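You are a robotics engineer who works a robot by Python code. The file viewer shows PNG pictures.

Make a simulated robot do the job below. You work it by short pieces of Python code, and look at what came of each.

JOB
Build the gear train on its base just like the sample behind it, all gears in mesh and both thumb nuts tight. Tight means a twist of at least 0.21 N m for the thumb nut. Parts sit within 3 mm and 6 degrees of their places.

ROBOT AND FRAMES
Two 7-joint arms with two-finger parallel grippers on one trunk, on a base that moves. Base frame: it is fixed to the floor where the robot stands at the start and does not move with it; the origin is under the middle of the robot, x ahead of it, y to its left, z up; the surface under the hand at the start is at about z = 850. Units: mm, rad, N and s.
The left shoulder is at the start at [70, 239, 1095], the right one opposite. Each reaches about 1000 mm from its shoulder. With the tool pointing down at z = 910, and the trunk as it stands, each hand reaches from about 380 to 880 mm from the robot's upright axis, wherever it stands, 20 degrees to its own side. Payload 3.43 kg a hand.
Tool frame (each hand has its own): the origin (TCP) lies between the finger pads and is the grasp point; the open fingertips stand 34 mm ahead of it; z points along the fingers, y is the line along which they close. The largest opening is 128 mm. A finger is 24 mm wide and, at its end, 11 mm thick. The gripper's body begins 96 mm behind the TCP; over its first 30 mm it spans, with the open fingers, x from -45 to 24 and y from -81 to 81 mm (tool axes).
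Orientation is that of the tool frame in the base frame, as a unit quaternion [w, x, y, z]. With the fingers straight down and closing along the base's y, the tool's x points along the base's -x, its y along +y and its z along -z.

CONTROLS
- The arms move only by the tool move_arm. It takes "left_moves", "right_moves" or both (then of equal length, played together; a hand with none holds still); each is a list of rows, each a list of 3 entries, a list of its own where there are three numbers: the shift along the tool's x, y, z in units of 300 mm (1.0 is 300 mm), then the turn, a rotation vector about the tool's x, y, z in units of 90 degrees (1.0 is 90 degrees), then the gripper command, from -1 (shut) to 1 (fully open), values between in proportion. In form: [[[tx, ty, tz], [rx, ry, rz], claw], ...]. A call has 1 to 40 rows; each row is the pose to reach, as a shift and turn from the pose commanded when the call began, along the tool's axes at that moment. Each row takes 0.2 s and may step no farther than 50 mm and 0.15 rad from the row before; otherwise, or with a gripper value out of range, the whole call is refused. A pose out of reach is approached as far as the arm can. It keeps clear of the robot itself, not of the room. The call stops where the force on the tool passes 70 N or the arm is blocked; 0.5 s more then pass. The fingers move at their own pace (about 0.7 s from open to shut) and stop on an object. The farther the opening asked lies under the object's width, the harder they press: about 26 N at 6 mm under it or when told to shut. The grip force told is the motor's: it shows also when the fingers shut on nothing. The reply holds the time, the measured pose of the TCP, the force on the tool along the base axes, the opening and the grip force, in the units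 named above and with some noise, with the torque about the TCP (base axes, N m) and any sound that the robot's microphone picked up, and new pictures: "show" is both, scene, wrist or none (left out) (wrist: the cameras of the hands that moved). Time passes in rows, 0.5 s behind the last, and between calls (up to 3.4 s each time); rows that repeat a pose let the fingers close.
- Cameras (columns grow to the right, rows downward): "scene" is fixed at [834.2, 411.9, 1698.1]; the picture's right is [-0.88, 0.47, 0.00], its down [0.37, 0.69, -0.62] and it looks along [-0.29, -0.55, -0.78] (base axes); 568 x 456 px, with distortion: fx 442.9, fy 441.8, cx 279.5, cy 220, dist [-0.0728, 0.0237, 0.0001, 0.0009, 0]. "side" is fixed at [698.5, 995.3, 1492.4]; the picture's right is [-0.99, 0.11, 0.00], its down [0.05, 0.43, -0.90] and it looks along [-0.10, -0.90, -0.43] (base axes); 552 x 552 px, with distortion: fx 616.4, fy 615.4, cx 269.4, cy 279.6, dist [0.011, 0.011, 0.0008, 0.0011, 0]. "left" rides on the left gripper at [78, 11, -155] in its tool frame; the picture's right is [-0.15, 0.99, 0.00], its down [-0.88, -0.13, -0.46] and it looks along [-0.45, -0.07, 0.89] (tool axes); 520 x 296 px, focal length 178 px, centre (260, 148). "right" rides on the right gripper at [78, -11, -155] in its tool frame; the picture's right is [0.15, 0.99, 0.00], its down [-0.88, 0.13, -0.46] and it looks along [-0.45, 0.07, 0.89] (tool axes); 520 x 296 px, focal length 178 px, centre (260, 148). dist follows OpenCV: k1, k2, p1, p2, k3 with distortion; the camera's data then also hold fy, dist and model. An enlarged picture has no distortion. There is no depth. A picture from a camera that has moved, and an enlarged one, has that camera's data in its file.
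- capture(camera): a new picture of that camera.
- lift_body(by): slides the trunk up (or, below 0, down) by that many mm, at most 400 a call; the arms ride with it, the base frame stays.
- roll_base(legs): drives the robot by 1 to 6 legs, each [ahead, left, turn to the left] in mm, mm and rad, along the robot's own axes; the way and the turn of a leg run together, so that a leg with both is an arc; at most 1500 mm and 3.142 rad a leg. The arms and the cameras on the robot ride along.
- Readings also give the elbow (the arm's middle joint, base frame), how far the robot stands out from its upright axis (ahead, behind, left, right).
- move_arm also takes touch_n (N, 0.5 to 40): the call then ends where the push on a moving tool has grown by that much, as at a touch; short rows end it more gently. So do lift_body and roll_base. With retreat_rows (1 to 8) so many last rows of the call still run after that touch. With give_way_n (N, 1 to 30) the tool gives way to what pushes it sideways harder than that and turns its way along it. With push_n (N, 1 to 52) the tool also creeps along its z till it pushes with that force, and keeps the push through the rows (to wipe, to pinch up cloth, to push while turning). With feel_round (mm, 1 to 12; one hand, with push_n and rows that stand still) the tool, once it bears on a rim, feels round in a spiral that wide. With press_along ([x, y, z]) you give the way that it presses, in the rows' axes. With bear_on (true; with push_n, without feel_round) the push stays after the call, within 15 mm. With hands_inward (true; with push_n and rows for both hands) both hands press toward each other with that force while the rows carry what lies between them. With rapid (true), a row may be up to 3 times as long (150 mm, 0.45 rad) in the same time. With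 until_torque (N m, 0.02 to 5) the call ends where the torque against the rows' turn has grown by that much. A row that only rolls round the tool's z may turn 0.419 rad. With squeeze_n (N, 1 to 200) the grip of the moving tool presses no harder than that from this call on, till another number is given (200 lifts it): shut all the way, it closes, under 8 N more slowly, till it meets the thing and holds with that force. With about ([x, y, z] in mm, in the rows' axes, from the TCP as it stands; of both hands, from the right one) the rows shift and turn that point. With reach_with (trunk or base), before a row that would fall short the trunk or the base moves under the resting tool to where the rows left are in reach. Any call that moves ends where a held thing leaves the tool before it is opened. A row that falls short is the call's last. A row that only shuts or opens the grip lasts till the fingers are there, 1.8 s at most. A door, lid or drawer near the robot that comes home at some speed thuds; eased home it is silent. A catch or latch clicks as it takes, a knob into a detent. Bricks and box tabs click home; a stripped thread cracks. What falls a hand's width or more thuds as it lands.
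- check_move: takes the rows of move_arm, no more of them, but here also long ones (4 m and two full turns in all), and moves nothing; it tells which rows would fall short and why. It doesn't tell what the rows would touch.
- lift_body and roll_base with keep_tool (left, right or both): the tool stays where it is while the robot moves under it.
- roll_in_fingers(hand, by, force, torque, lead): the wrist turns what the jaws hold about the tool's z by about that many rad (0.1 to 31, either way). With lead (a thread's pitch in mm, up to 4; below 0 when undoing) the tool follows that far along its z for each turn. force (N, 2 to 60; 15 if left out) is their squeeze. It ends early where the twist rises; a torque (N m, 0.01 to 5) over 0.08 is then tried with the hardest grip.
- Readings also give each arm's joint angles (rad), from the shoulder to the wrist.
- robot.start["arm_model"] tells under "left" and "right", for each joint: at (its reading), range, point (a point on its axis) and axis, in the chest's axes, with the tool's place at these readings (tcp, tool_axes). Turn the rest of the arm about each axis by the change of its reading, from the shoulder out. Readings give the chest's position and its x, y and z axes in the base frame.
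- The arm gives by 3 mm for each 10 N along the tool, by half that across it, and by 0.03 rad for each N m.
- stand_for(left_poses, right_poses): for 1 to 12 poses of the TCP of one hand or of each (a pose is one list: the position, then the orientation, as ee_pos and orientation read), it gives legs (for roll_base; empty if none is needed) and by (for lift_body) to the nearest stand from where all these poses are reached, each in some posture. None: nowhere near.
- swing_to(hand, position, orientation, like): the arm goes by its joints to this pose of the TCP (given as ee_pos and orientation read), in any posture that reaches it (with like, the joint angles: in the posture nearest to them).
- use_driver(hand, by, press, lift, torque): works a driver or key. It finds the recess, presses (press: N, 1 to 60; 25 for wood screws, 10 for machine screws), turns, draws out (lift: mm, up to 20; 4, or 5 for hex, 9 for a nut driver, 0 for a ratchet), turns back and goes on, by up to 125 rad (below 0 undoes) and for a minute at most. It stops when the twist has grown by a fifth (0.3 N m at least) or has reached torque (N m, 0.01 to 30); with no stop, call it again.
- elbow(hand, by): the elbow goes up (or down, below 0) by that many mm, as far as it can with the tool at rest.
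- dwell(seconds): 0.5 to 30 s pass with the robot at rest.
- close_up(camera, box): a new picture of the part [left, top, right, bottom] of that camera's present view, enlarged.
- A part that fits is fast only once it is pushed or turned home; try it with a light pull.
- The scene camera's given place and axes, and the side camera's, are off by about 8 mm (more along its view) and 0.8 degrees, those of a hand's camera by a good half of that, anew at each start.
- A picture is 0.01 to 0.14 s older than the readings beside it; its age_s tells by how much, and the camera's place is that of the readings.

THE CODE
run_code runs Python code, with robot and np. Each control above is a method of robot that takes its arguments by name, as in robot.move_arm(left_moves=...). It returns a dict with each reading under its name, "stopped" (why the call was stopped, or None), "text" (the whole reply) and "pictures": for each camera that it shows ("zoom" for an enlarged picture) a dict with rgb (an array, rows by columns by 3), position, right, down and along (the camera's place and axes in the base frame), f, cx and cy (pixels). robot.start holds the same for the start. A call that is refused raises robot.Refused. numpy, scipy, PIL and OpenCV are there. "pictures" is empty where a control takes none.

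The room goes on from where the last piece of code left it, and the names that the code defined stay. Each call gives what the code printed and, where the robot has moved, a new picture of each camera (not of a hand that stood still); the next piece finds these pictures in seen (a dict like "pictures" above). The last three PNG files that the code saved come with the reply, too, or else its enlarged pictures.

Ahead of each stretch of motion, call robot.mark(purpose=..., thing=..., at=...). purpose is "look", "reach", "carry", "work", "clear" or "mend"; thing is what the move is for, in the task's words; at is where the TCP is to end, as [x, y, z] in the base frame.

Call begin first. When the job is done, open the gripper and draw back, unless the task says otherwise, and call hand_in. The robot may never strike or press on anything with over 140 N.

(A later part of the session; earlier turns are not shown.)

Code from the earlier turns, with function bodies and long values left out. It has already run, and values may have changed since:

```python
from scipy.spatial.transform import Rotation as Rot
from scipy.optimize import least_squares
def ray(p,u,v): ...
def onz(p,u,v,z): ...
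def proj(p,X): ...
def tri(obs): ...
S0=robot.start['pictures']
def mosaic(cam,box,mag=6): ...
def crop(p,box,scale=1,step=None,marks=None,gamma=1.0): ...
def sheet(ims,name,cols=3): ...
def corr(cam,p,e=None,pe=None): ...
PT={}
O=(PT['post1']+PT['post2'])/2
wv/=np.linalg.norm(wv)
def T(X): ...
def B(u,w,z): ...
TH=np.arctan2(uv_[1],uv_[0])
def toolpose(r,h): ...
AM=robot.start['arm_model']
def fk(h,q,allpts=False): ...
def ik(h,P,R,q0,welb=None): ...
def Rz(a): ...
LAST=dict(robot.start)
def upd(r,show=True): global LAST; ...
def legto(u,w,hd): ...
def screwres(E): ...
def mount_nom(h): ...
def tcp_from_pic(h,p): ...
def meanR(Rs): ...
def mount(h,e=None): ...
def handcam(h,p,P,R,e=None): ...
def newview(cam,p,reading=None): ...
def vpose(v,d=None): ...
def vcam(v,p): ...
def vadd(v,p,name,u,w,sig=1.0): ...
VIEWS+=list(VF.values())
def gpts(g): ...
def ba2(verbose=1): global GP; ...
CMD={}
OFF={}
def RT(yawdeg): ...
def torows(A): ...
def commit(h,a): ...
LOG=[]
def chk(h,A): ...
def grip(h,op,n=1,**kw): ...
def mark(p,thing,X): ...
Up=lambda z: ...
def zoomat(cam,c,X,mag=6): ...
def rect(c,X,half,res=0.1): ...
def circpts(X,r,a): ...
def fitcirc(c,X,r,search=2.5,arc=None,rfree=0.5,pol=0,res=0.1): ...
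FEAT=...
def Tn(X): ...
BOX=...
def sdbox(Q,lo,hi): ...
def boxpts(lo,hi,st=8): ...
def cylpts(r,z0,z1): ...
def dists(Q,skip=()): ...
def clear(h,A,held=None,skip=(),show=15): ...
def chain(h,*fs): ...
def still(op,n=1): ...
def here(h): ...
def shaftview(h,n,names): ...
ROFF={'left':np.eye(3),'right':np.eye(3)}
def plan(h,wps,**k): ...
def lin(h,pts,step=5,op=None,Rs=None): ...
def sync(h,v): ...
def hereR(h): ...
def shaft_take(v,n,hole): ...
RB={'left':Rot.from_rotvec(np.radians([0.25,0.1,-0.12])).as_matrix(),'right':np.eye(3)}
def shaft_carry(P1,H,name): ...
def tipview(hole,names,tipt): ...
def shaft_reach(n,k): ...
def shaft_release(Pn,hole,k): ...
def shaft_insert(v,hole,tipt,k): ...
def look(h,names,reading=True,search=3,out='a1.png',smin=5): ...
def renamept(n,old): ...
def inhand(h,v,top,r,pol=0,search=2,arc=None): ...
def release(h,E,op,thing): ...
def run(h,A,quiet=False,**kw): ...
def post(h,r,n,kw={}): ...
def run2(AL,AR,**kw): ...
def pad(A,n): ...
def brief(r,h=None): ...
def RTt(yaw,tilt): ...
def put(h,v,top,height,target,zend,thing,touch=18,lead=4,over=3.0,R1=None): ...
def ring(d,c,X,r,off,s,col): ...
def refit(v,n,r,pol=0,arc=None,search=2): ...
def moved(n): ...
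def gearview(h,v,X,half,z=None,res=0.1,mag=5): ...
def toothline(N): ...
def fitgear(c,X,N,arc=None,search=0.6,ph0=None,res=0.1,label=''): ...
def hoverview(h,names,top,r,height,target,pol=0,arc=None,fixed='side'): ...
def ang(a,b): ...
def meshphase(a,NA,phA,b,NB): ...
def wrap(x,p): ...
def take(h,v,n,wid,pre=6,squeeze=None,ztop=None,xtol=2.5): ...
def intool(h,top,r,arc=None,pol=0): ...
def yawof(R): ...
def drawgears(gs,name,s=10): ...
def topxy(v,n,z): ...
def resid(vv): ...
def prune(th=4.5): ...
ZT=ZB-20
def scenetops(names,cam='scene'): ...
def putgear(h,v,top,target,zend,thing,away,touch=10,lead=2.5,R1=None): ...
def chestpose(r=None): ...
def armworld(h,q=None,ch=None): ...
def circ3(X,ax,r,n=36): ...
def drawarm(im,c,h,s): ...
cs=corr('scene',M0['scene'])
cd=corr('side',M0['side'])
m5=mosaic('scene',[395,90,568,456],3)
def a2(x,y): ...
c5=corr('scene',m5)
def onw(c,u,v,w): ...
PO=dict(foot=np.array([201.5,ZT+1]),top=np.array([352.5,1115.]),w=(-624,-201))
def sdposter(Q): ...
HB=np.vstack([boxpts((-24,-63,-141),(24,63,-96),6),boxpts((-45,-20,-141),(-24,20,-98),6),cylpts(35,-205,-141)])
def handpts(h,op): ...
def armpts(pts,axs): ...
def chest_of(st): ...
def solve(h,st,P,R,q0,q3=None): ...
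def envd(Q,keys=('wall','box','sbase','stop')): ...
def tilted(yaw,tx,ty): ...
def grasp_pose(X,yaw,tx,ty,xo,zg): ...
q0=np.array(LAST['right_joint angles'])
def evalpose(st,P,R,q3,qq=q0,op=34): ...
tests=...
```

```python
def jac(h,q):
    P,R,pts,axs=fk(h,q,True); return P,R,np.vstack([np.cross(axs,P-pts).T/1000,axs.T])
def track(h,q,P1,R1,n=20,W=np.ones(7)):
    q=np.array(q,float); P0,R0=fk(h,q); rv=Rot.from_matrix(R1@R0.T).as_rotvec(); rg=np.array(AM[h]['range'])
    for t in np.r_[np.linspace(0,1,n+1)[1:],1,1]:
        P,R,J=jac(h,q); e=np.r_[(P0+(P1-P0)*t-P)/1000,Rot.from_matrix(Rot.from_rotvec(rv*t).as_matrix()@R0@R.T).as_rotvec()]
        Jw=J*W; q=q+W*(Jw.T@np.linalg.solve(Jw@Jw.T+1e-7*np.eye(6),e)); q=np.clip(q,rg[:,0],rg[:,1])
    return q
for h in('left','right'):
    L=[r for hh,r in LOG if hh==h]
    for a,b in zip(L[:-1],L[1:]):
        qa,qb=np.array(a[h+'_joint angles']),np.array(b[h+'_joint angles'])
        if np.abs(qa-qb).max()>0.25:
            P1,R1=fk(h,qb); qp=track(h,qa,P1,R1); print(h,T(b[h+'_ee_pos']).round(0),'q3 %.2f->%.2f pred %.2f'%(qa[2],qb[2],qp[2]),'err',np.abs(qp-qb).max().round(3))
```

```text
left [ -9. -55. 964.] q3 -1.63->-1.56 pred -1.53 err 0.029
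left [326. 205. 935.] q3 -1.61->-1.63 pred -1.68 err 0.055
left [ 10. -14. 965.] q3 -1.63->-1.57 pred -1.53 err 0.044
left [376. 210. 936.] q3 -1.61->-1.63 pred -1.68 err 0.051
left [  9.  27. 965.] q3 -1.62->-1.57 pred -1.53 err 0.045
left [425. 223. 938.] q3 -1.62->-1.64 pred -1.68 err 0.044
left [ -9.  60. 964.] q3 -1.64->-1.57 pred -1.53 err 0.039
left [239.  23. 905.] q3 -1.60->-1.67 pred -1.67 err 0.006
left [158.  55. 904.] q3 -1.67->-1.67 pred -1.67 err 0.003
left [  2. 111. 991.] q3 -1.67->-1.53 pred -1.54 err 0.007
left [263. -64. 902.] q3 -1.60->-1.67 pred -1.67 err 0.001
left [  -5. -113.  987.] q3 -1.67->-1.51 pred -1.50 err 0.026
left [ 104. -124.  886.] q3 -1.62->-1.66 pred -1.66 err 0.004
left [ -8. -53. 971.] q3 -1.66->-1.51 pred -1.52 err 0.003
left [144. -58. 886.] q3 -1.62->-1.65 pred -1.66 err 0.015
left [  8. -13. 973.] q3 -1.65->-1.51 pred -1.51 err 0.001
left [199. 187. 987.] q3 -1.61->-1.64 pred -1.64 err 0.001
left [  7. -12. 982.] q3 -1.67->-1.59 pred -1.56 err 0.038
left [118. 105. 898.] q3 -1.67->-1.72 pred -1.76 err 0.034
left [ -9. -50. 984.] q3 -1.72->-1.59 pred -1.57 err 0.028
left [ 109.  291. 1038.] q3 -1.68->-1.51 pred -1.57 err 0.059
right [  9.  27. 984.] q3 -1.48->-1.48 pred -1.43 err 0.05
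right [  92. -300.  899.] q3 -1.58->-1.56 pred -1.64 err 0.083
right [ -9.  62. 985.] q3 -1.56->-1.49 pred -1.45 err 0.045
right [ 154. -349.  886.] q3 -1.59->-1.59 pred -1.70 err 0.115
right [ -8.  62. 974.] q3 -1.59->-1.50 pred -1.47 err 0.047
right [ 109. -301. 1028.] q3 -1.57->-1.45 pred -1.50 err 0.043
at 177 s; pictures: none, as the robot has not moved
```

```python
def segpts(a,b,n): return a+(b-a)*np.linspace(0,1,n)[:,None]
def upperd(pts):
    Q=Tn(np.vstack([segpts(pts[1],pts[3],8),segpts(pts[3],pts[4],4)])); rad=np.r_[np.full(7,58),np.full(2,70),np.full(3,55)]
    return min((sdposter(Q)-rad).min(),(500-Q[:,0]-rad).min(),(sdbox(Q,*BOX['stop'])-rad).min())
def simulate(h,st,q,poses,verbose=False,step=60):
    C,Rc=chest_of(st); rg=np.array(AM[h]['range']); out=[]
    for n,P,R in poses:
        Pc,Rt=Rc.T@(P-C),Rc.T@R; P0,R0=fk(h,q); rv=Rot.from_matrix(Rt@R0.T).as_rotvec(); k=max(1,int(np.linalg.norm(Pc-P0)/step)); da=du=jm=1e9; err=0
        for t in np.linspace(0,1,k+1)[1:]:
            Pt=P0+(Pc-P0)*t; q=track(h,q,Pt,Rot.from_rotvec(rv*t).as_matrix()@R0,n=3); Pw,Rw,pts,axs=armworld(h,q,(C,Rc))
            err=max(err,np.linalg.norm(Pw-(C+Rc@Pt))); da=min(da,min(envd(armpts(pts,axs)[::2],('wall','stop')).values())); du=min(du,upperd(pts)); jm=min(jm,np.minimum(q-rg[:,0],rg[:,1]-q).min())
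        out.append((n,err,da,du,jm))
        if verbose: print('  ',n,'err %.0f fore %.0f upper %.0f jm %.2f'%(err,da,du,jm),q.round(2),T(pts[3]).round(0))
    return out,q
Pp,Rp_=grasp_pose(PT['pu4']-Up(5),-90,-1.5,0,0,29.5); Pb,Rb_=grasp_pose(PT['bu3']-Up(4),-90,-9,0,0,29.5)
seq=[('over',B(428,-363,1190),RT(-90)),('pu4',Pp,Rp_),('over',B(428,-363,1190),RT(-90)),('mid',B(250,-280,1190),RT(-80)),('S3',B(10,27,985),RT(-60)),('S3d',B(10,27,930),RT(-60)),('S1',B(-8,-52,985),RT(-60)),('mid',B(250,-400,1190),RT(-80)),('over3',B(428,-574,1190),RT(-90)),('bu3',Pb,Rb_)]
res=[]
for hd in(0,20,40):
    for u in(-200,-260,-320):
        for w in(-150,-250,-350):
            for cz_ in(1350,1440):
                o,_=simulate('right',(u,w,hd,cz_),q0,seq,step=110); res.append(((u,w,hd,cz_),max(a[1] for a in o),o[1][2],o[-1][2],min(a[3] for a in o),min(a[4] for a in o)))
for r_ in sorted([x for x in res if x[1]<3],key=lambda x:-min(x[2],x[3]+8,x[4]))[:22]: print(r_[0],np.round(r_[1:],2))
```

```text
(-320, -350, 40, 1440) [ 0.   23.06  7.85 86.92  0.12]
(-260, -350, 20, 1440) [ 0.   20.07  6.9  59.78  0.03]
(-320, -350, 40, 1350) [ 0.   20.54  6.33 57.34  0.1 ]
(-260, -250, 20, 1440) [ 0.   18.67  6.1  69.44  0.07]
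(-320, -350, 20, 1440) [ 0.   12.67  3.82 66.52  0.09]
(-320, -250, 20, 1440) [ 0.   12.37  3.47 76.72  0.23]
(-260, -350, 20, 1350) [ 0.   18.42  3.24 35.5   0.04]
(-200, -150, 0, 1440) [ 0.   11.23  2.52 66.85  0.03]
(-320, -150, 20, 1440) [ 0.   11.53  2.15 91.95  0.08]
(-260, -250, 20, 1350) [ 0.   15.36  1.72 42.46  0.04]
(-320, -250, 20, 1350) [ 0.    6.72  0.95 51.    0.18]
(-320, -350, 20, 1350) [ 0.    8.17 -1.35 40.19  0.11]
(-260, -150, 0, 1440) [ 0.    4.94  0.54 81.14  0.16]
(-320, -150, 20, 1350) [ 0.    4.47 -0.6  68.59  0.02]
(-320, -150, 0, 1350) [ 0.    1.9   0.14 79.21  0.2 ]
(-260, -150, 0, 1350) [ 0.    1.1  -0.19 58.78  0.12]
(-320, -150, 0, 1440) [  0.     0.91  -0.55 100.44   0.21]
at 177 s; pictures: none, as the robot has not moved
```

```python
def resetcmd(r):
    for h in('left','right'):
        P,R=toolpose(r,h); CMD[h]=(P,RT(yawof(R))); OFF[h]=np.zeros(3); RB[h]=ROFF[h]=np.eye(3)
mark('reach','last purple spacer, behind the poster',B(257,-259,1374))
r=upd(robot.lift_body(by=346)); brief(r); print(r['chest position'],r['trunk travel left (down, up)'])
leg=legto(-320,-350,np.radians(40)); print(leg)
r=upd(robot.roll_base(legs=[leg])); brief(r); print(T(r['robot x, y, heading']),np.degrees(r['robot x, y, heading'][2]-TH),r['chest position'])
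resetcmd(r)
```

```text
t 181.3 left T [ 108.8  292.1 1384.1] yaw 20.2 tilt [ 0.28 -0.38] F [1.0, 0.4, 0.3] M [0.0, -0.01, 0.0] w 71.8 g 0.0 
    q [1.927, 0.991, -1.508, 2.056, -1.227, 1.784, -1.669] elb [ -67.4  573.7 1537.9]
t 181.3 right T [ 109.9 -299.2 1373.9] yaw -60.1 tilt [0.36 0.01] F [-1.0, 0.0, -0.3] M [-0.03, 0.0, -0.01] w 32.9 g 0.1 
    q [1.869, 0.965, -1.468, 2.049, -1.26, 1.792, -0.976] elb [ -67.2 -579.  1527.9]
[125.6, 144.1, 1442.8] [-922.0, 18.0]
[-50.703527366313594, -361.57469371479874, 0.7135920760133572]
t 184.2 left T [-126.5  183.7 1385. ] yaw 60.6 tilt [ 0.16 -0.01] F [0.7, -0.1, 0.2] M [0.03, 0.0, 0.02] w 71.8 g 0.1 
    q [1.929, 0.986, -1.508, 2.054, -1.225, 1.789, -1.665] elb [-442.3  285.8 1537.6]
t 184.2 right T [ 259.4 -264.  1373.9] yaw -19.7 tilt [0.1  0.35] F [1.2, -0.5, 0.1] M [0.02, 0.0, -0.01] w 32.9 g 0.0 
    q [1.871, 0.965, -1.468, 2.047, -1.258, 1.794, -0.976] elb [ 304.6 -589.8 1523.2]
[-311.7 -356.5    0.3] 39.9660765432837 [39.1, -208.0, 1443.3]
at 184 s; pictures: scene, right, left, side
```

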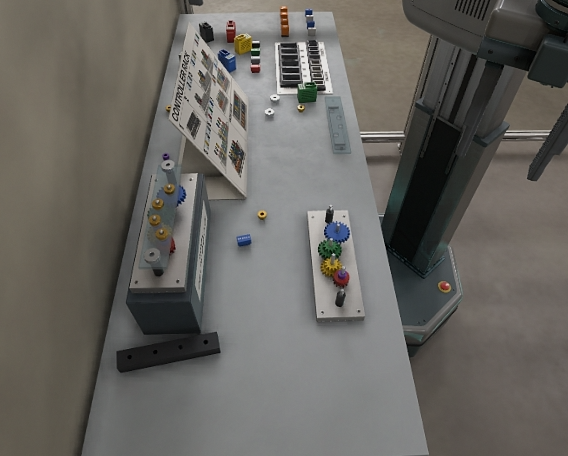

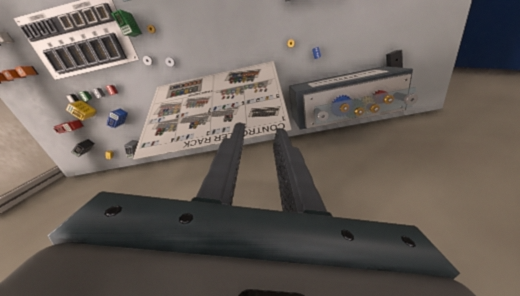

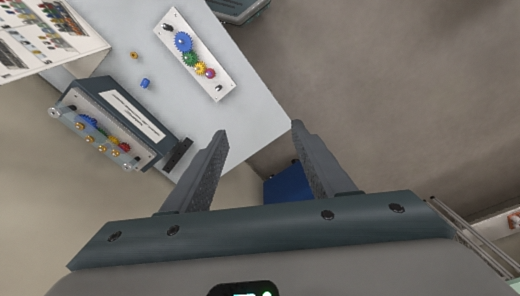

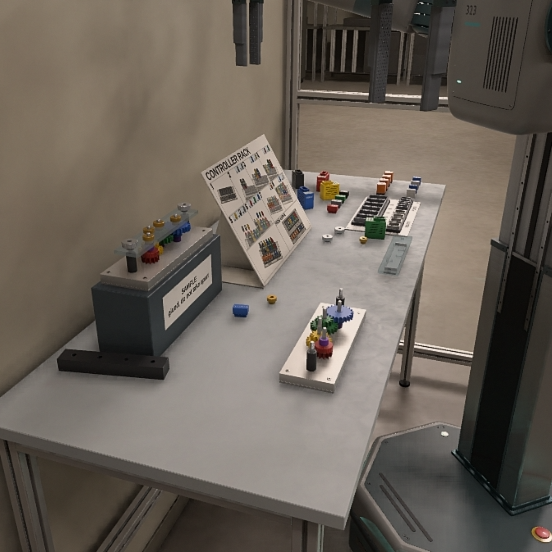

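```python
m=mosaic('right',[40,90,260,200]); crop(m,[0,0,m['rgb'].shape[1],m['rgb'].shape[0]],1.3,100).save('a1.png')
zd=zoomat('side',corr('side',S0['side']),PT['G']); ms=mosaic('scene',[300,200,375,320])
sheet([crop(zd,[80,60,480,552],2,gamma=0.7),crop(ms,[0,0,ms['rgb'].shape[1],ms['rgb'].shape[0]],1.4,gamma=0.7)],'a2.png',2)
m2=mosaic('right',[260,60,470,150]); crop(m2,[0,0,m2['rgb'].shape[1],m2['rgb'].shape[0]],1.3,100).save('a3.png')
```

```text
at 184 s; pictures: a1.png, a2.png, a3.png
```

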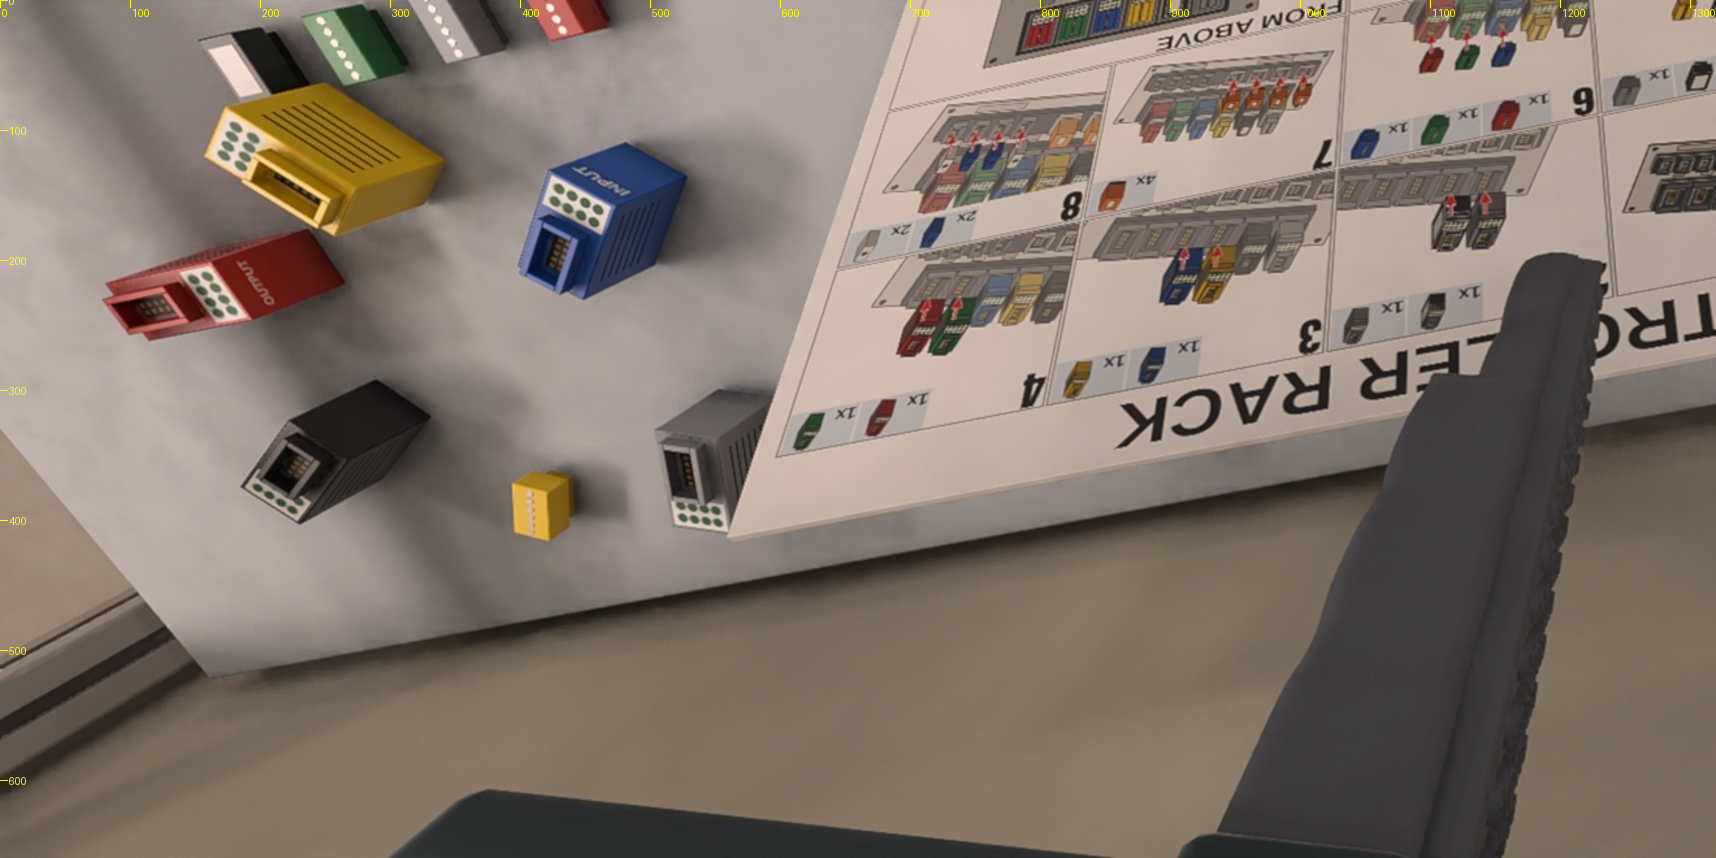

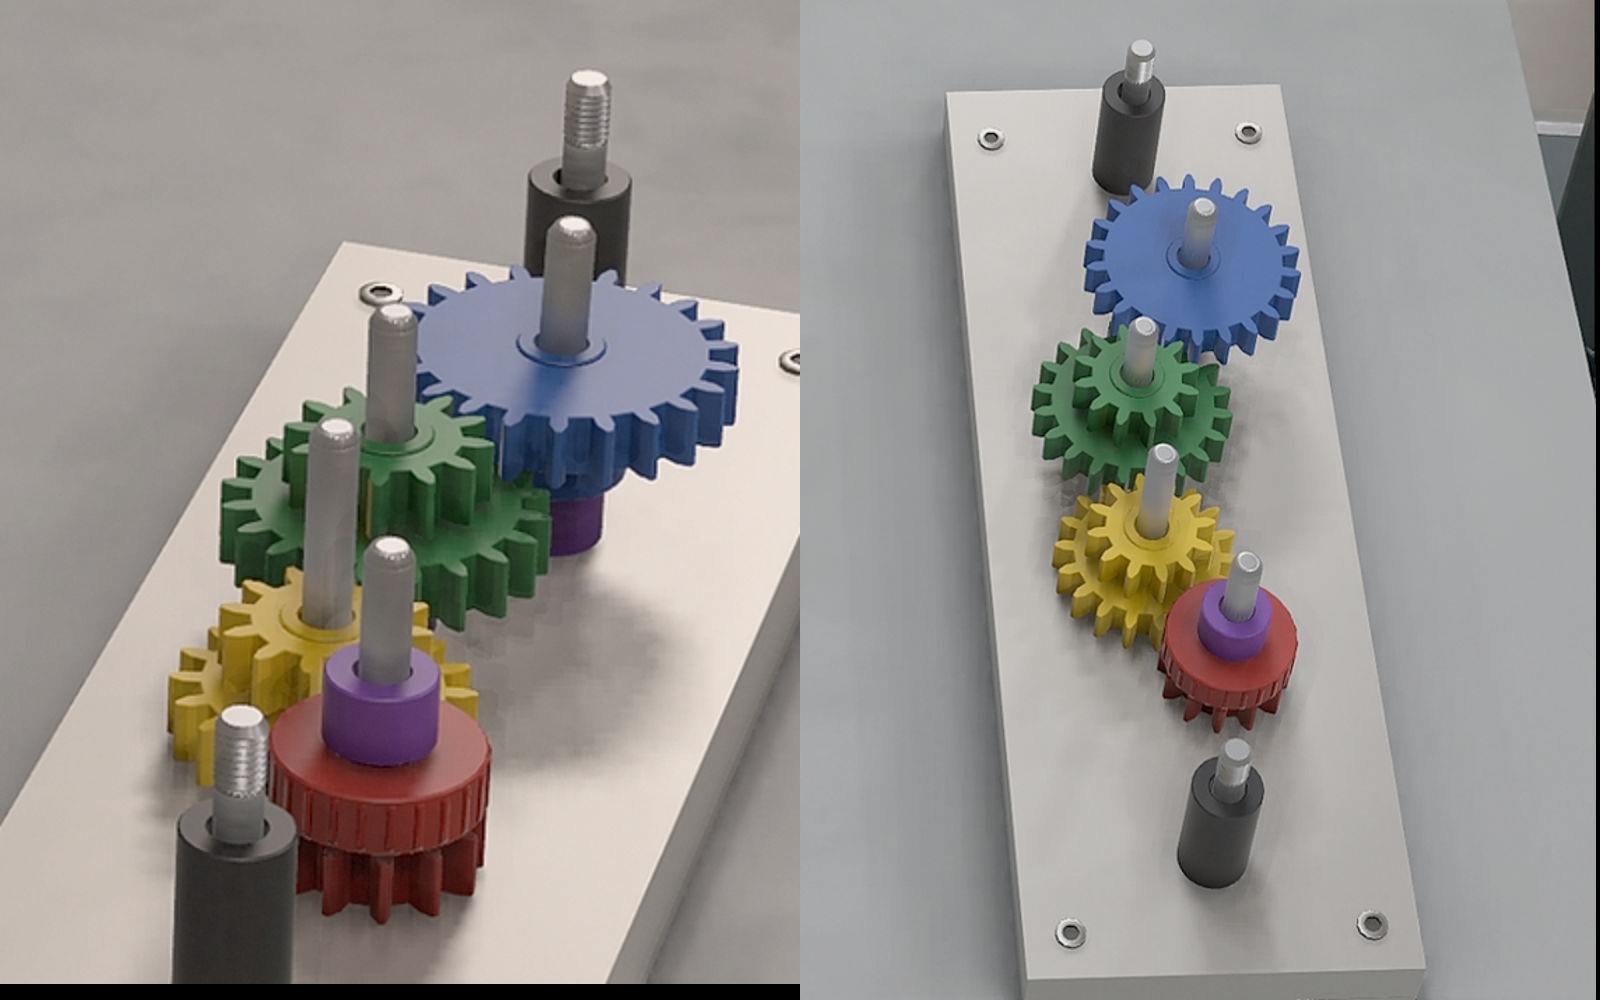

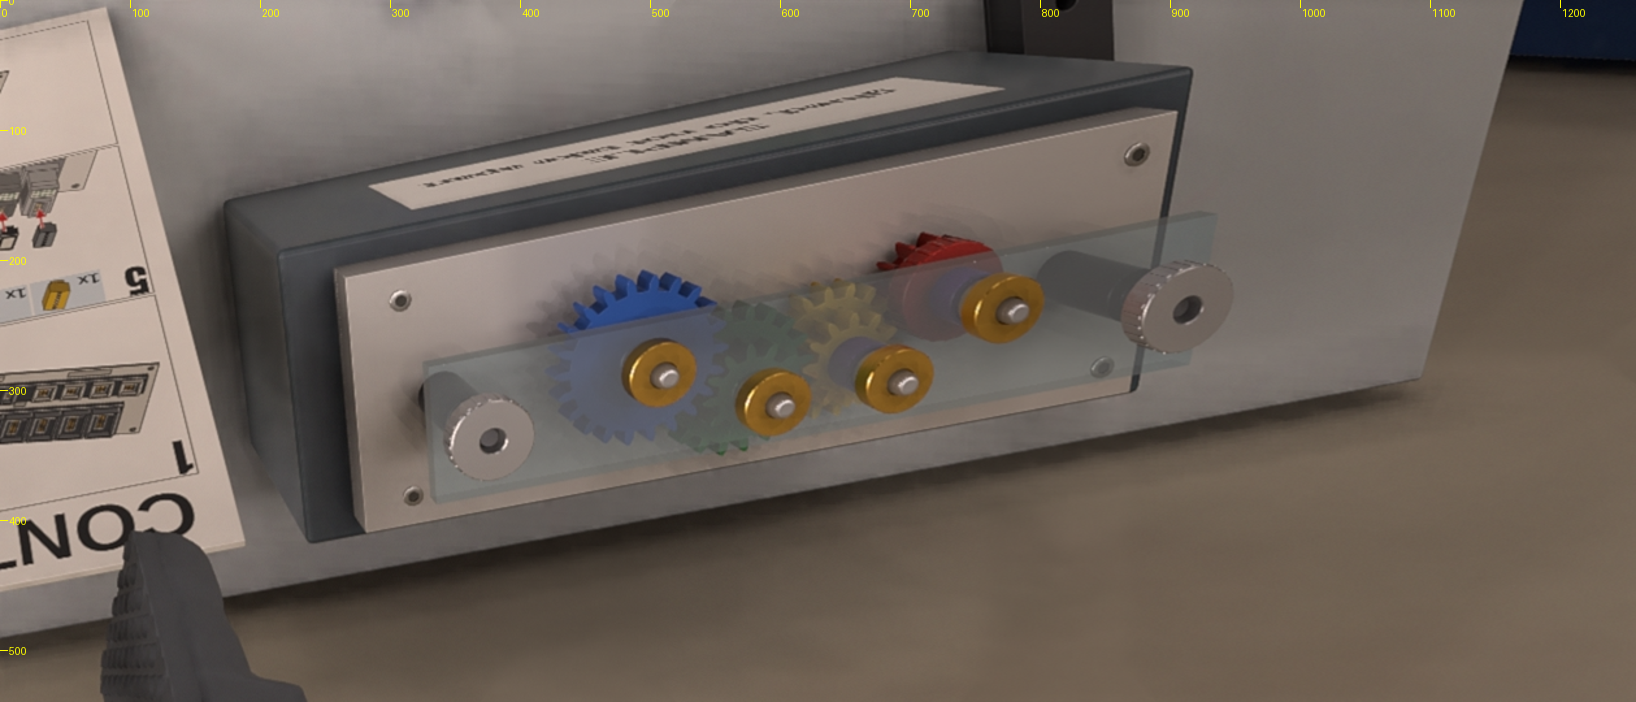

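```python
FEAT.update(SB=(2.05,1),SC=(2.05,1),SD=(2.05,1))
v=look('right',['SB','SC','SD','bu1','bu2','nut1','nut2']); VIEWS.append(v); ba2(1); P,R=vpose(v); print(T(P),yawof(R))
CMD['right']=(P,RT(yawof(R)))
def armclear(h,A):
    C,Rc=chestpose(); q=np.array(LAST[h+'_joint angles']); P0,R0=CMD[h]; dP=here(h)-armworld(h)[0]; best=[1e9,1e9,1e9]; at=[0,0,0]; rg=np.array(AM[h]['range'])
    for i,a in enumerate(A):
        P=P0+OFF[h]+R0@a[:3]; R=R0@Rot.from_rotvec(a[3:6]).as_matrix()
        q=track(h,q,Rc.T@(P-dP-C),Rc.T@R,n=3); Pw,Rw,pts,axs=armworld(h,q); pts=pts+dP
        for k,d in enumerate((min(envd(armpts(pts,axs),('wall','stop')).values()),upperd(pts),np.minimum(q-rg[:,0],rg[:,1]-q).min())):
            if d<best[k]: best[k]=d; at[k]=i
    print('arm: forearm %.0f@%d upper %.0f@%d joint margin %.2f@%d'%(best[0],at[0],best[1],at[1],best[2],at[2]),q.round(2),T(pts[3]).round(0))
W=B(427,-363,1175)
A=plan('right',[(B(400,-345,1240),RT(-85),34,60),(W,RT(-90),34)],vend=7)
clear('right',A,show=40); armclear('right',A)
mark('reach','last purple spacer, behind the poster',W); r=run('right',A)
```

```text
SB [-0.4  0.8] r2.11 s8.4; SC [0.3 1.7] r2.07 s3.8; SD [0.1 1.6] r2.03 s7.1; bu1 [-0.4  0.8] r4.39 s10.8; bu2 [-0.6  1.3] r4.35 s7.9; nut1 [-0.6  0.9] r4.55 s11.4; nut2 [-0.9  1.2] r4.51 s11.4
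cost 437.5 GP [  23.9    53.22   29.19 -105.28   11.76   65.05   34.64]
scene [ -0.78  -3.17 -12.37] [-0.03 -0.32 -0.65] sd [0.81 0.63 0.48] [0.03 0.04 0.03]
side [-1.54  2.5  -3.03] [-0.11  0.25 -0.07] sd [0.64 0.63 0.56] [0.03 0.03 0.03]
left [ 1.04 -1.5   2.95] [-0.11 -0.04 -0.14] sd [0.08 0.19 0.2 ] [0.03 0.02 0.02]
right [-0.23 -1.2   5.67] [ 0.36  0.17 -0.06] sd [0.08 0.19 0.2 ] [0.04 0.02 0.02]
  left 23 rms 0.93 [('post1', [-3.3, 0.3])] [-0.37  0.24  0.28] [0.5 2.2 0.8]
  right 6 rms 0.30 [] [ 0.07 -0.19 -0.12] [-1.4  0.2  0.5]
[ 259.1 -264.6 1374. ] -19.71795435448749
clear 15 {'wall': (10.0, 15)} | every row is in reach
arm: forearm 28@14 upper 90@14 joint margin 0.21@0 [ 1.59  1.19 -1.67  1.74 -1.58  1.48 -0.32] [ 291. -671. 1440.]
t 187.7 right T [ 425.6 -362.6 1176. ] yaw -90.0 tilt [0.16 0.04] F [-1.1, 0.0, 0.7] M [-0.02, 0.0, 0.03] w 32.9 g 0.2 
    q [1.557, 1.187, -1.637, 1.745, -1.592, 1.491, -0.318] elb [ 286.8 -671.5 1441.4]
   rows 15 meas-expected [-1.1  1.   1. ] rot [-0.04 -0.16  0.01]
at 188 s; pictures: scene, right, side, a1.png
```

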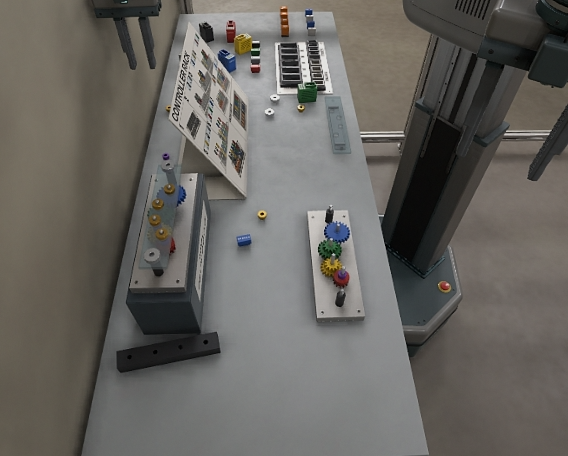

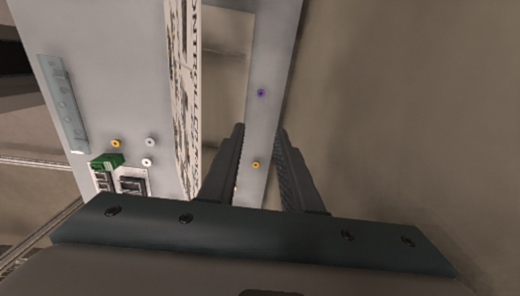

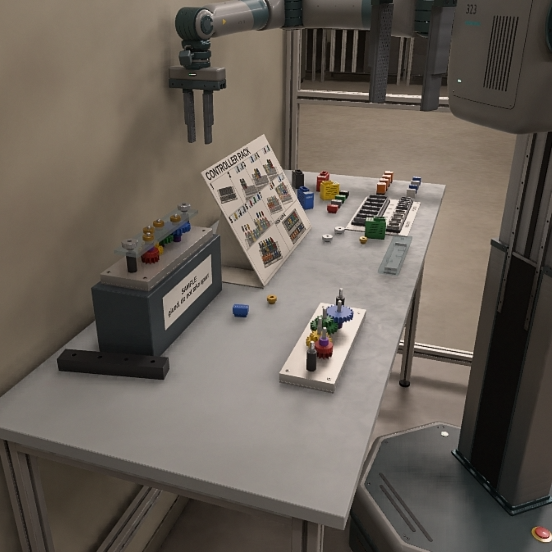

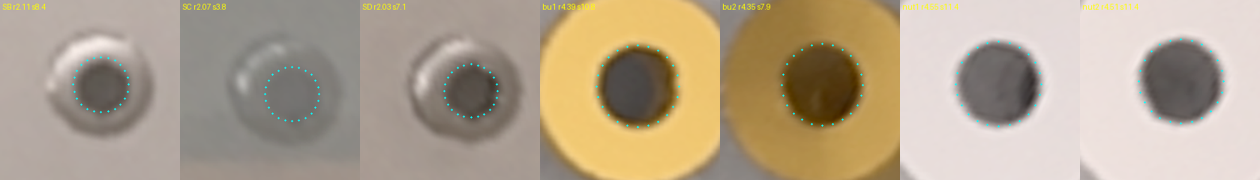

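```python
import inspect
print({k:np.round(T(v),1).tolist() for k,v in PT.items()})
print(FEAT)
r=robot.capture(camera='right')
from PIL import Image
p=r['pictures']['right']
Image.fromarray(p['rgb']).resize((1560,888),Image.LANCZOS).save('/tmp/cur.png')
```

```text
{'SB': [312.6, -123.3, 1010.4], 'SC': [388.2, 132.8, 1010.5], 'SD': [312.2, 132.9, 1010.5], 'Sn1': [350.8, -110.2, 1069.4], 'Sn2': [350.4, 112.6, 1069.5], 'Ss1': [340.8, -51.2, 1067.6], 'Ss2': [358.4, -12.1, 1067.4], 'Ss3': [359.0, 26.9, 1067.3], 'Ss4': [341.3, 61.0, 1067.7], 'blue': [116.6, 107.5, 873.4], 'bu1': [161.7, -140.3, 865.0], 'cA': [50.3, -142.4, 869.4], 'cB': [-49.2, -142.4, 869.5], 'cC': [49.8, 144.3, 869.7], 'cD': [-49.7, 144.1, 869.8], 'green': [206.5, 98.1, 873.5], 'h1': [-8.9, -51.6, 869.8], 'h2': [9.0, -13.0, 869.8], 'h3': [9.0, 27.1, 869.9], 'h4': [-8.7, 60.2, 869.9], 'post1': [0.4, -110.7, 925.3], 'post2': [-0.0, 112.4, 925.7], 'pu1': [103.2, -123.5, 860.5], 'pu2': [145.7, -58.8, 860.5], 'pu3': [155.0, -348.1, 861.4], 'red': [92.8, -300.8, 873.3], 's1': [275.7, 194.2, 927.2], 's2': [324.6, 203.8, 927.7], 's3': [373.9, 213.3, 927.4], 's4': [422.3, 223.4, 928.2], 'scrA': [38.5, -123.6, 870.5], 'scrB': [-37.6, -123.7, 870.6], 'scrC': [38.0, 132.5, 870.7], 'scrD': [-37.9, 132.4, 870.5], 'sl1': [267.8, -63.5, 885.2], 'sl2': [159.2, 55.7, 885.2], 'bu2': [40.1, -561.1, 865.0], 'nut1': [137.3, -543.0, 864.3], 'nut2': [119.4, -614.1, 864.3], 'yellow': [58.7, -411.2, 872.4], 'S1': [-9.3, -51.4, 927.6], 'S2': [10.1, -13.3, 927.6], 'S3': [8.6, 26.5, 927.6], 'S4': [-8.9, 60.1, 927.6], 'sl2_old': [237.7, 22.1, 886.1], 'SL2': [1.0, 112.5, 905.8], 'sl1_old': [266.9, -63.4, 886.0], 'SL1': [1.3, -110.8, 905.8], 'pu1_old': [102.3, -123.5, 861.3], 'P1': [-8.0, -51.6, 881.8], 'pu2_old': [144.8, -58.8, 861.4],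 'S1_1': [-8.8, -51.7, 927.4], 'S2_2': [8.9, -13.2, 927.7], 'P2': [9.8, -12.9, 881.8], 'yellow_old': [57.7, -410.9, 873.4], 'S3_3': [8.3, 27.5, 927.9], 'Y': [9.7, 27.1, 893.8], 'Yb': [9.7, 27.1, 880.8], 'red_4': [92.3, -300.6, 873.4], 'S4_5': [-8.8, 60.0, 927.6], 'S3_6': [9.1, 27.5, 927.2], 'Rd': [-8.6, 60.1, 893.8], 'pu3_7': [154.8, -347.9, 861.4], 'S4_8': [-8.9, 60.1, 927.6], 'P4': [-8.5, 60.1, 905.8], 'S1sc': [-9.3, -51.3, 927.6], 'S2sc': [9.7, -13.7, 927.6], 'S3sc': [8.8, 26.9, 927.6], 'S4sc': [-8.7, 60.3, 927.6], 'green_9': [206.3, 98.2, 873.5], 'S2_10': [9.2, -13.3, 927.6], 'S2_11': [9.2, -13.3, 927.6], 'S3_12': [8.6, 26.5, 927.6], 'S1_13': [-9.6, -51.7, 927.5], 'G': [9.1, -13.1, 905.8], 'Gb': [9.1, -13.1, 892.8], 'blue_14': [116.6, 107.5, 873.4], 'S1_15': [-9.6, -51.8, 927.6], 'S1_16': [-9.3, -51.4, 927.6], 'S2_17': [10.1, -13.3, 927.6], 'Bl': [-8.9, -51.6, 905.8], 'pu4': [430.3, -362.7, 861.5], 'bu3': [447.4, -573.7, 865.1]}
{'h1': (7.95, 0), 'h2': (7.95, 0), 'h3': (7.95, 0), 'h4': (7.95, 0), 'scrA': (2.0, 1), 'scrB': (2.0, 1), 'scrC': (2.0, 1), 'scrD': (2.0, 1), 'pu1': (4.65, 1), 'pu2': (8.9, 0), 'pu3': (8.9, 0), 'pu4': (4.65, 1), 'bu1': (4.65, 0), 'bu2': (4.65, 0), 'sl1': (9.0, 0), 'sl2': (9.0, 0), 'green': (4.65, 1), 'blue': (4.65, 1), 'red': (4.65, 1), 'yellow': (4.65, 1), 'nut1': (4.65, 1), 'nut2': (4.65, 1), 's1': (2.9, 0), 's2': (2.9, 0), 's3': (2.9, 0), 's4': (2.9, 0), 'post1': (2.9, 0), 'post2': (2.9, 0), 'SD': (2.05, 1), 'SC': (2.05, 1), 'S1': (2.55, 0), 'S2': (2.55, 0), 'S3': (2.55, 0), 'S4': (2.55, 0), 'pu1o': (8.4, 0), 'SB': (2.05, 1)}
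at 188 s; pictures: cur.png
```

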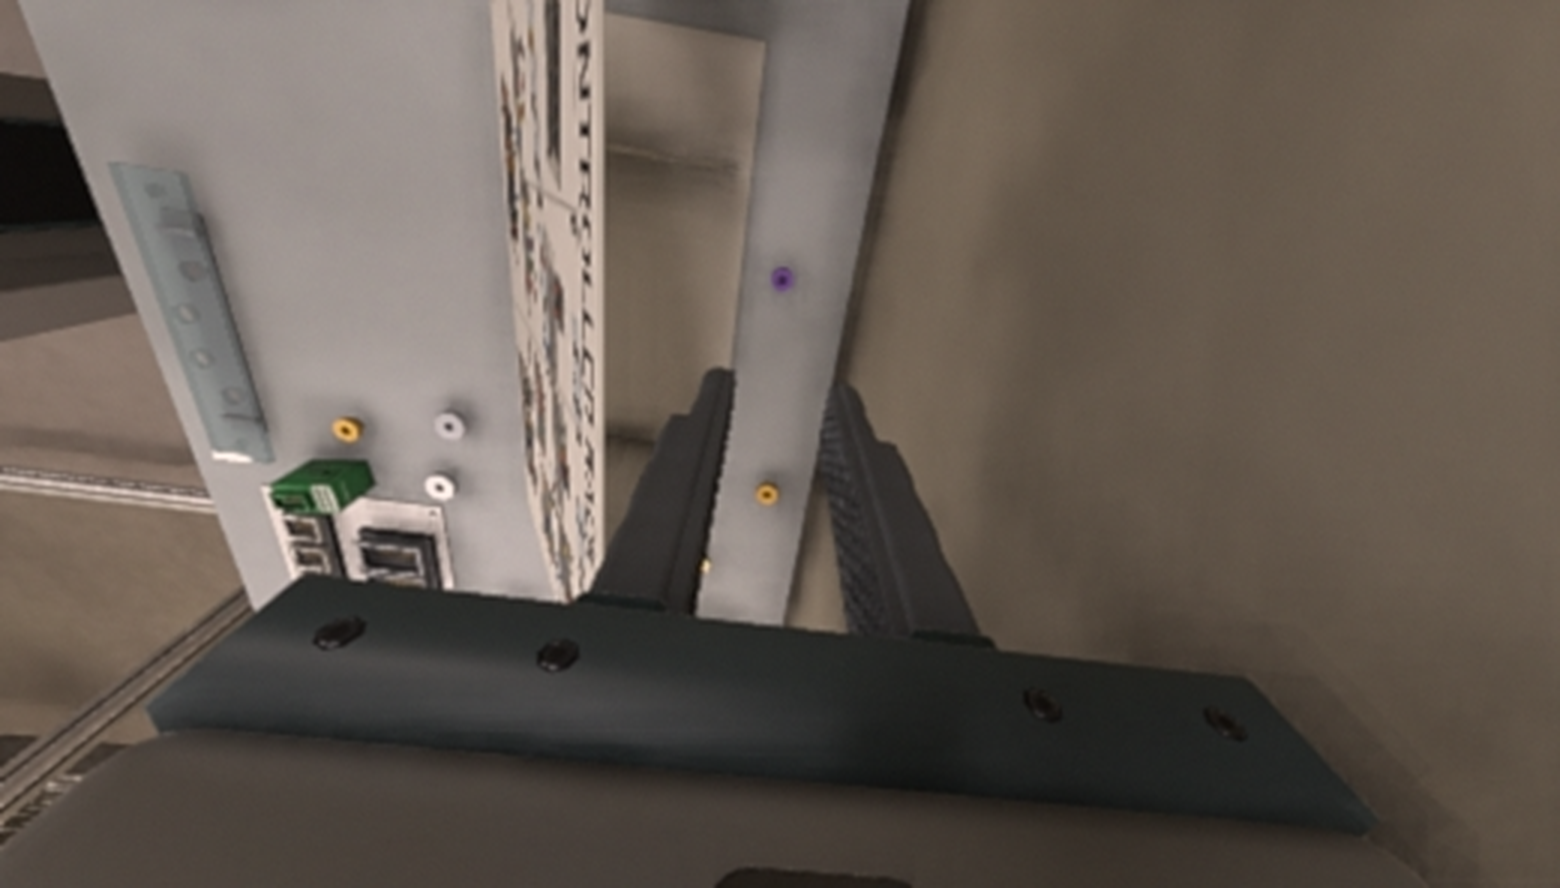

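```python
r=robot.close_up(camera='right',box=[215,150,285,215])
z=r['pictures']['zoom']
Image.fromarray(z['rgb']).resize((z['rgb'].shape[1]*2,z['rgb'].shape[0]*2),Image.LANCZOS).save('/tmp/z1.png')
print(z['rgb'].shape, {k:(v if k!='rgb' else '') for k,v in z.items()})
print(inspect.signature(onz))
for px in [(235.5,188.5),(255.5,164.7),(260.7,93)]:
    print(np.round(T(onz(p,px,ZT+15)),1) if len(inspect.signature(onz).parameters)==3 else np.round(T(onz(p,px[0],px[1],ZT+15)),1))
```

```text
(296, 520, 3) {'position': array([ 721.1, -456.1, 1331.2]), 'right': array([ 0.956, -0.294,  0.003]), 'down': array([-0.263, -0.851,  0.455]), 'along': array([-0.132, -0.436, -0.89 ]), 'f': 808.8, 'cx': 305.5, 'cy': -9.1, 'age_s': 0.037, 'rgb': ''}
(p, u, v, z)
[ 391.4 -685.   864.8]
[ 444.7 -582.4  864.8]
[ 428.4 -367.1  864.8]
at 188 s; pictures: z1.png
```

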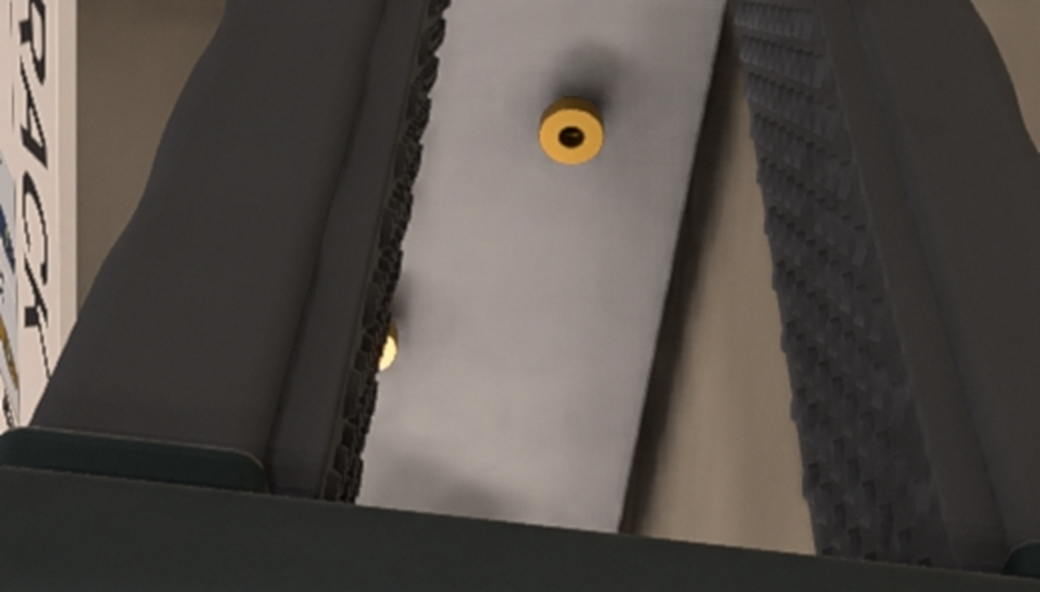

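```python
FEAT['bu3']=(4.65,0); FEAT['pu4']=(8.9,0)
import textwrap
v=look('right',['pu4','bu3','bu2','nut1','nut2'],search=12)
```

```text
pu4 [-0.9 -2.3] r8.76 s5.5; bu3 [-1.3 -2.5] r4.35 s10.2; bu2 [-0.5 -2.4] r4.39 s10.3; nut1 [-0.7 -2.5] r4.55 s10.6; nut2 [-0.8 -2.6] r4.47 s11.9
at 188 s; pictures: a1.png
```

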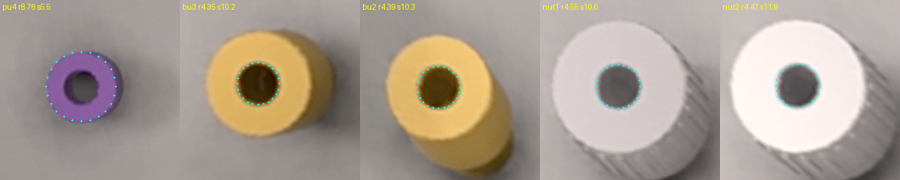

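```python
VIEWS.append(v); ba2(0); prune()
ims=[]
for n in ['bu2','nut1','nut2','bu3']:
    z=v['z'][n]; c=vcam(v,z); u,w_=proj(c,PT[n])[0]
    im=Image.fromarray(z['rgb']).crop((int(u-50),int(w_-45),int(u+50),int(w_+55))).resize((400,400),Image.LANCZOS); ims.append(im)
sheet(ims,'a2.png',4)
print({k:np.round(T(PT[k]),1).tolist() for k in ['pu4','bu3','bu2','nut1','nut2']})
```

```text
{'pu4': [430.3, -362.7, 861.5], 'bu3': [447.4, -573.7, 865.1], 'bu2': [40.0, -561.3, 864.9], 'nut1': [137.2, -543.1, 864.3], 'nut2': [119.3, -614.2, 864.4]}
at 188 s; pictures: a2.png
```

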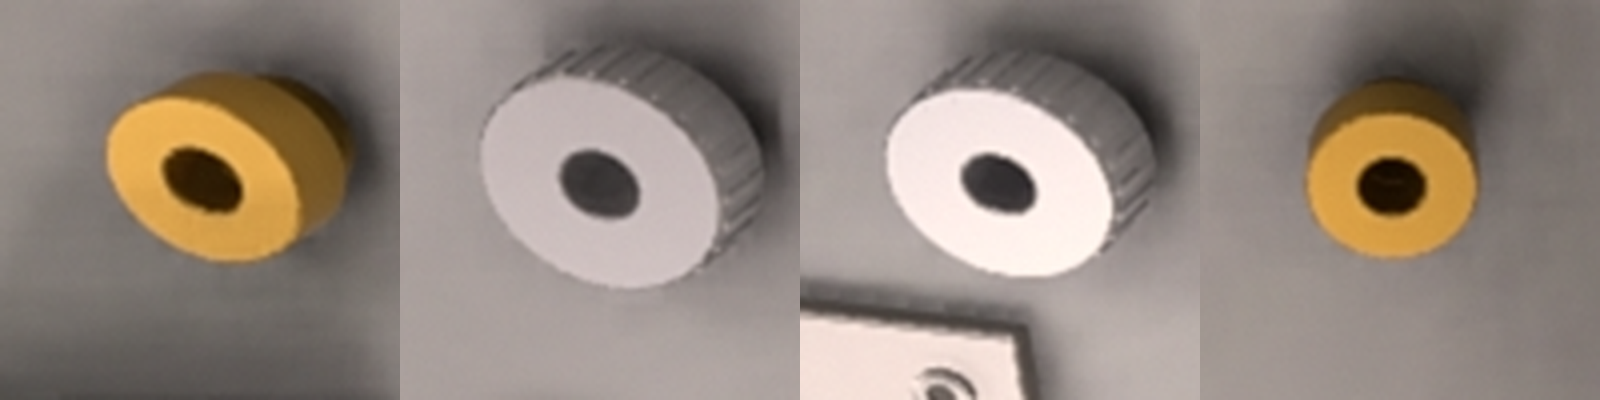

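```python
h='right'
P,R=sync(h,v); print(T(P),yawof(R), T(here(h)), OFF[h])
Pg,Rg=grasp_pose(PT['pu4']-Up(5),-90,-1.5,0,0,29.5); print(T(Pg))
A=plan(h,[(B(427,-362.7,1010),tilted(-90,0,0),32,30),(Pg+Up(40),Rg,32,15),(Pg,Rg,32,0)])
clear(h,A,skip=('pu4',),show=30); armclear(h,A)
print(np.round([T(CMD[h][0]+OFF[h]+CMD[h][1]@a[:3]) for a in A],1))
```

```text
pose [ 425.5 -363.4 1176. ] OFF [-1.5  0.3  1. ] ROFF [ 0.09 -0.25 -0.05]
[ 425.5 -363.4 1176. ] -90.05094822906868 [ 425.5 -363.4 1176. ] [-1.544  0.254  1.024]
[ 429.5 -362.7  886. ]
clear 11 {'table': (1.5, 11), 'poster': (5.8, 11), 'wall': (9.7, 11)} | every row is in reach
arm: forearm 24@10 upper 83@10 joint margin 0.53@0 [ 1.12  0.97 -1.78  1.39 -1.78  0.96 -0.36] [ 294. -604. 1320.]
[[ 425.6 -363.4 1167.9]
 [ 425.8 -363.3 1146.6]
 [ 426.1 -363.2 1111.9]
 [ 426.4 -363.  1071.7]
 [ 426.8 -362.8 1031.5]
 [ 427.6 -362.7  991.3]
 [ 428.7 -362.7  954.3]
 [ 429.4 -362.7  925.2]
 [ 429.5 -362.7  904.2]
 [ 429.5 -362.7  891.1]
 [ 429.5 -362.7  886. ]]
at 188 s; pictures: scene, side
```

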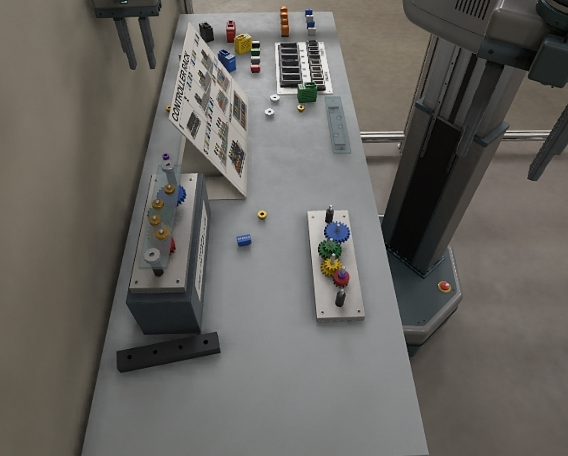

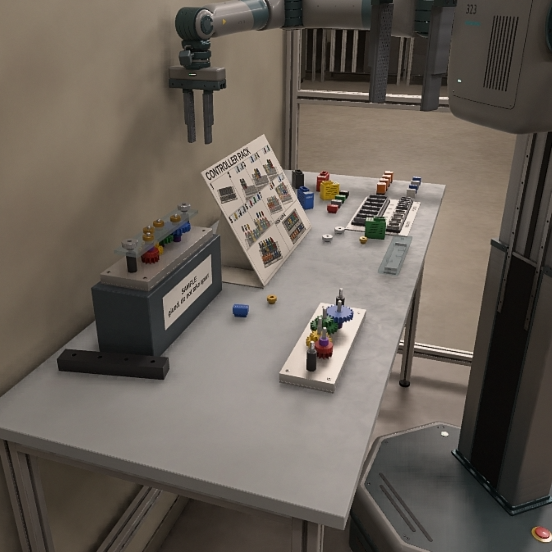

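```python
from PIL import ImageDraw
c=vcam(v,v['p0'])
im=Image.fromarray(v['p0']['rgb']).resize((1560,888),Image.LANCZOS); d=ImageDraw.Draw(im)
def dl(pts,col):
    for q in proj(c,np.array(pts)):
        d.ellipse([q[0]*3+1-2,q[1]*3+1-2,q[0]*3+1+2,q[1]*3+1+2],fill=col)
ws=np.linspace(-624,-201,25)
dl([B(353,w_,1115) for w_ in ws],(255,0,0)); dl([B(201.5,w_,851) for w_ in ws],(255,0,0))
dl([B(492,w_,ZT) for w_ in ws],(0,255,0)); dl([B(501,w_,ZT) for w_ in ws],(0,0,255)); dl([B(397,w_,ZT+3) for w_ in ws],(255,255,0))
im.save('a1.png')
```

```text
at 188 s; pictures: a1.png
```

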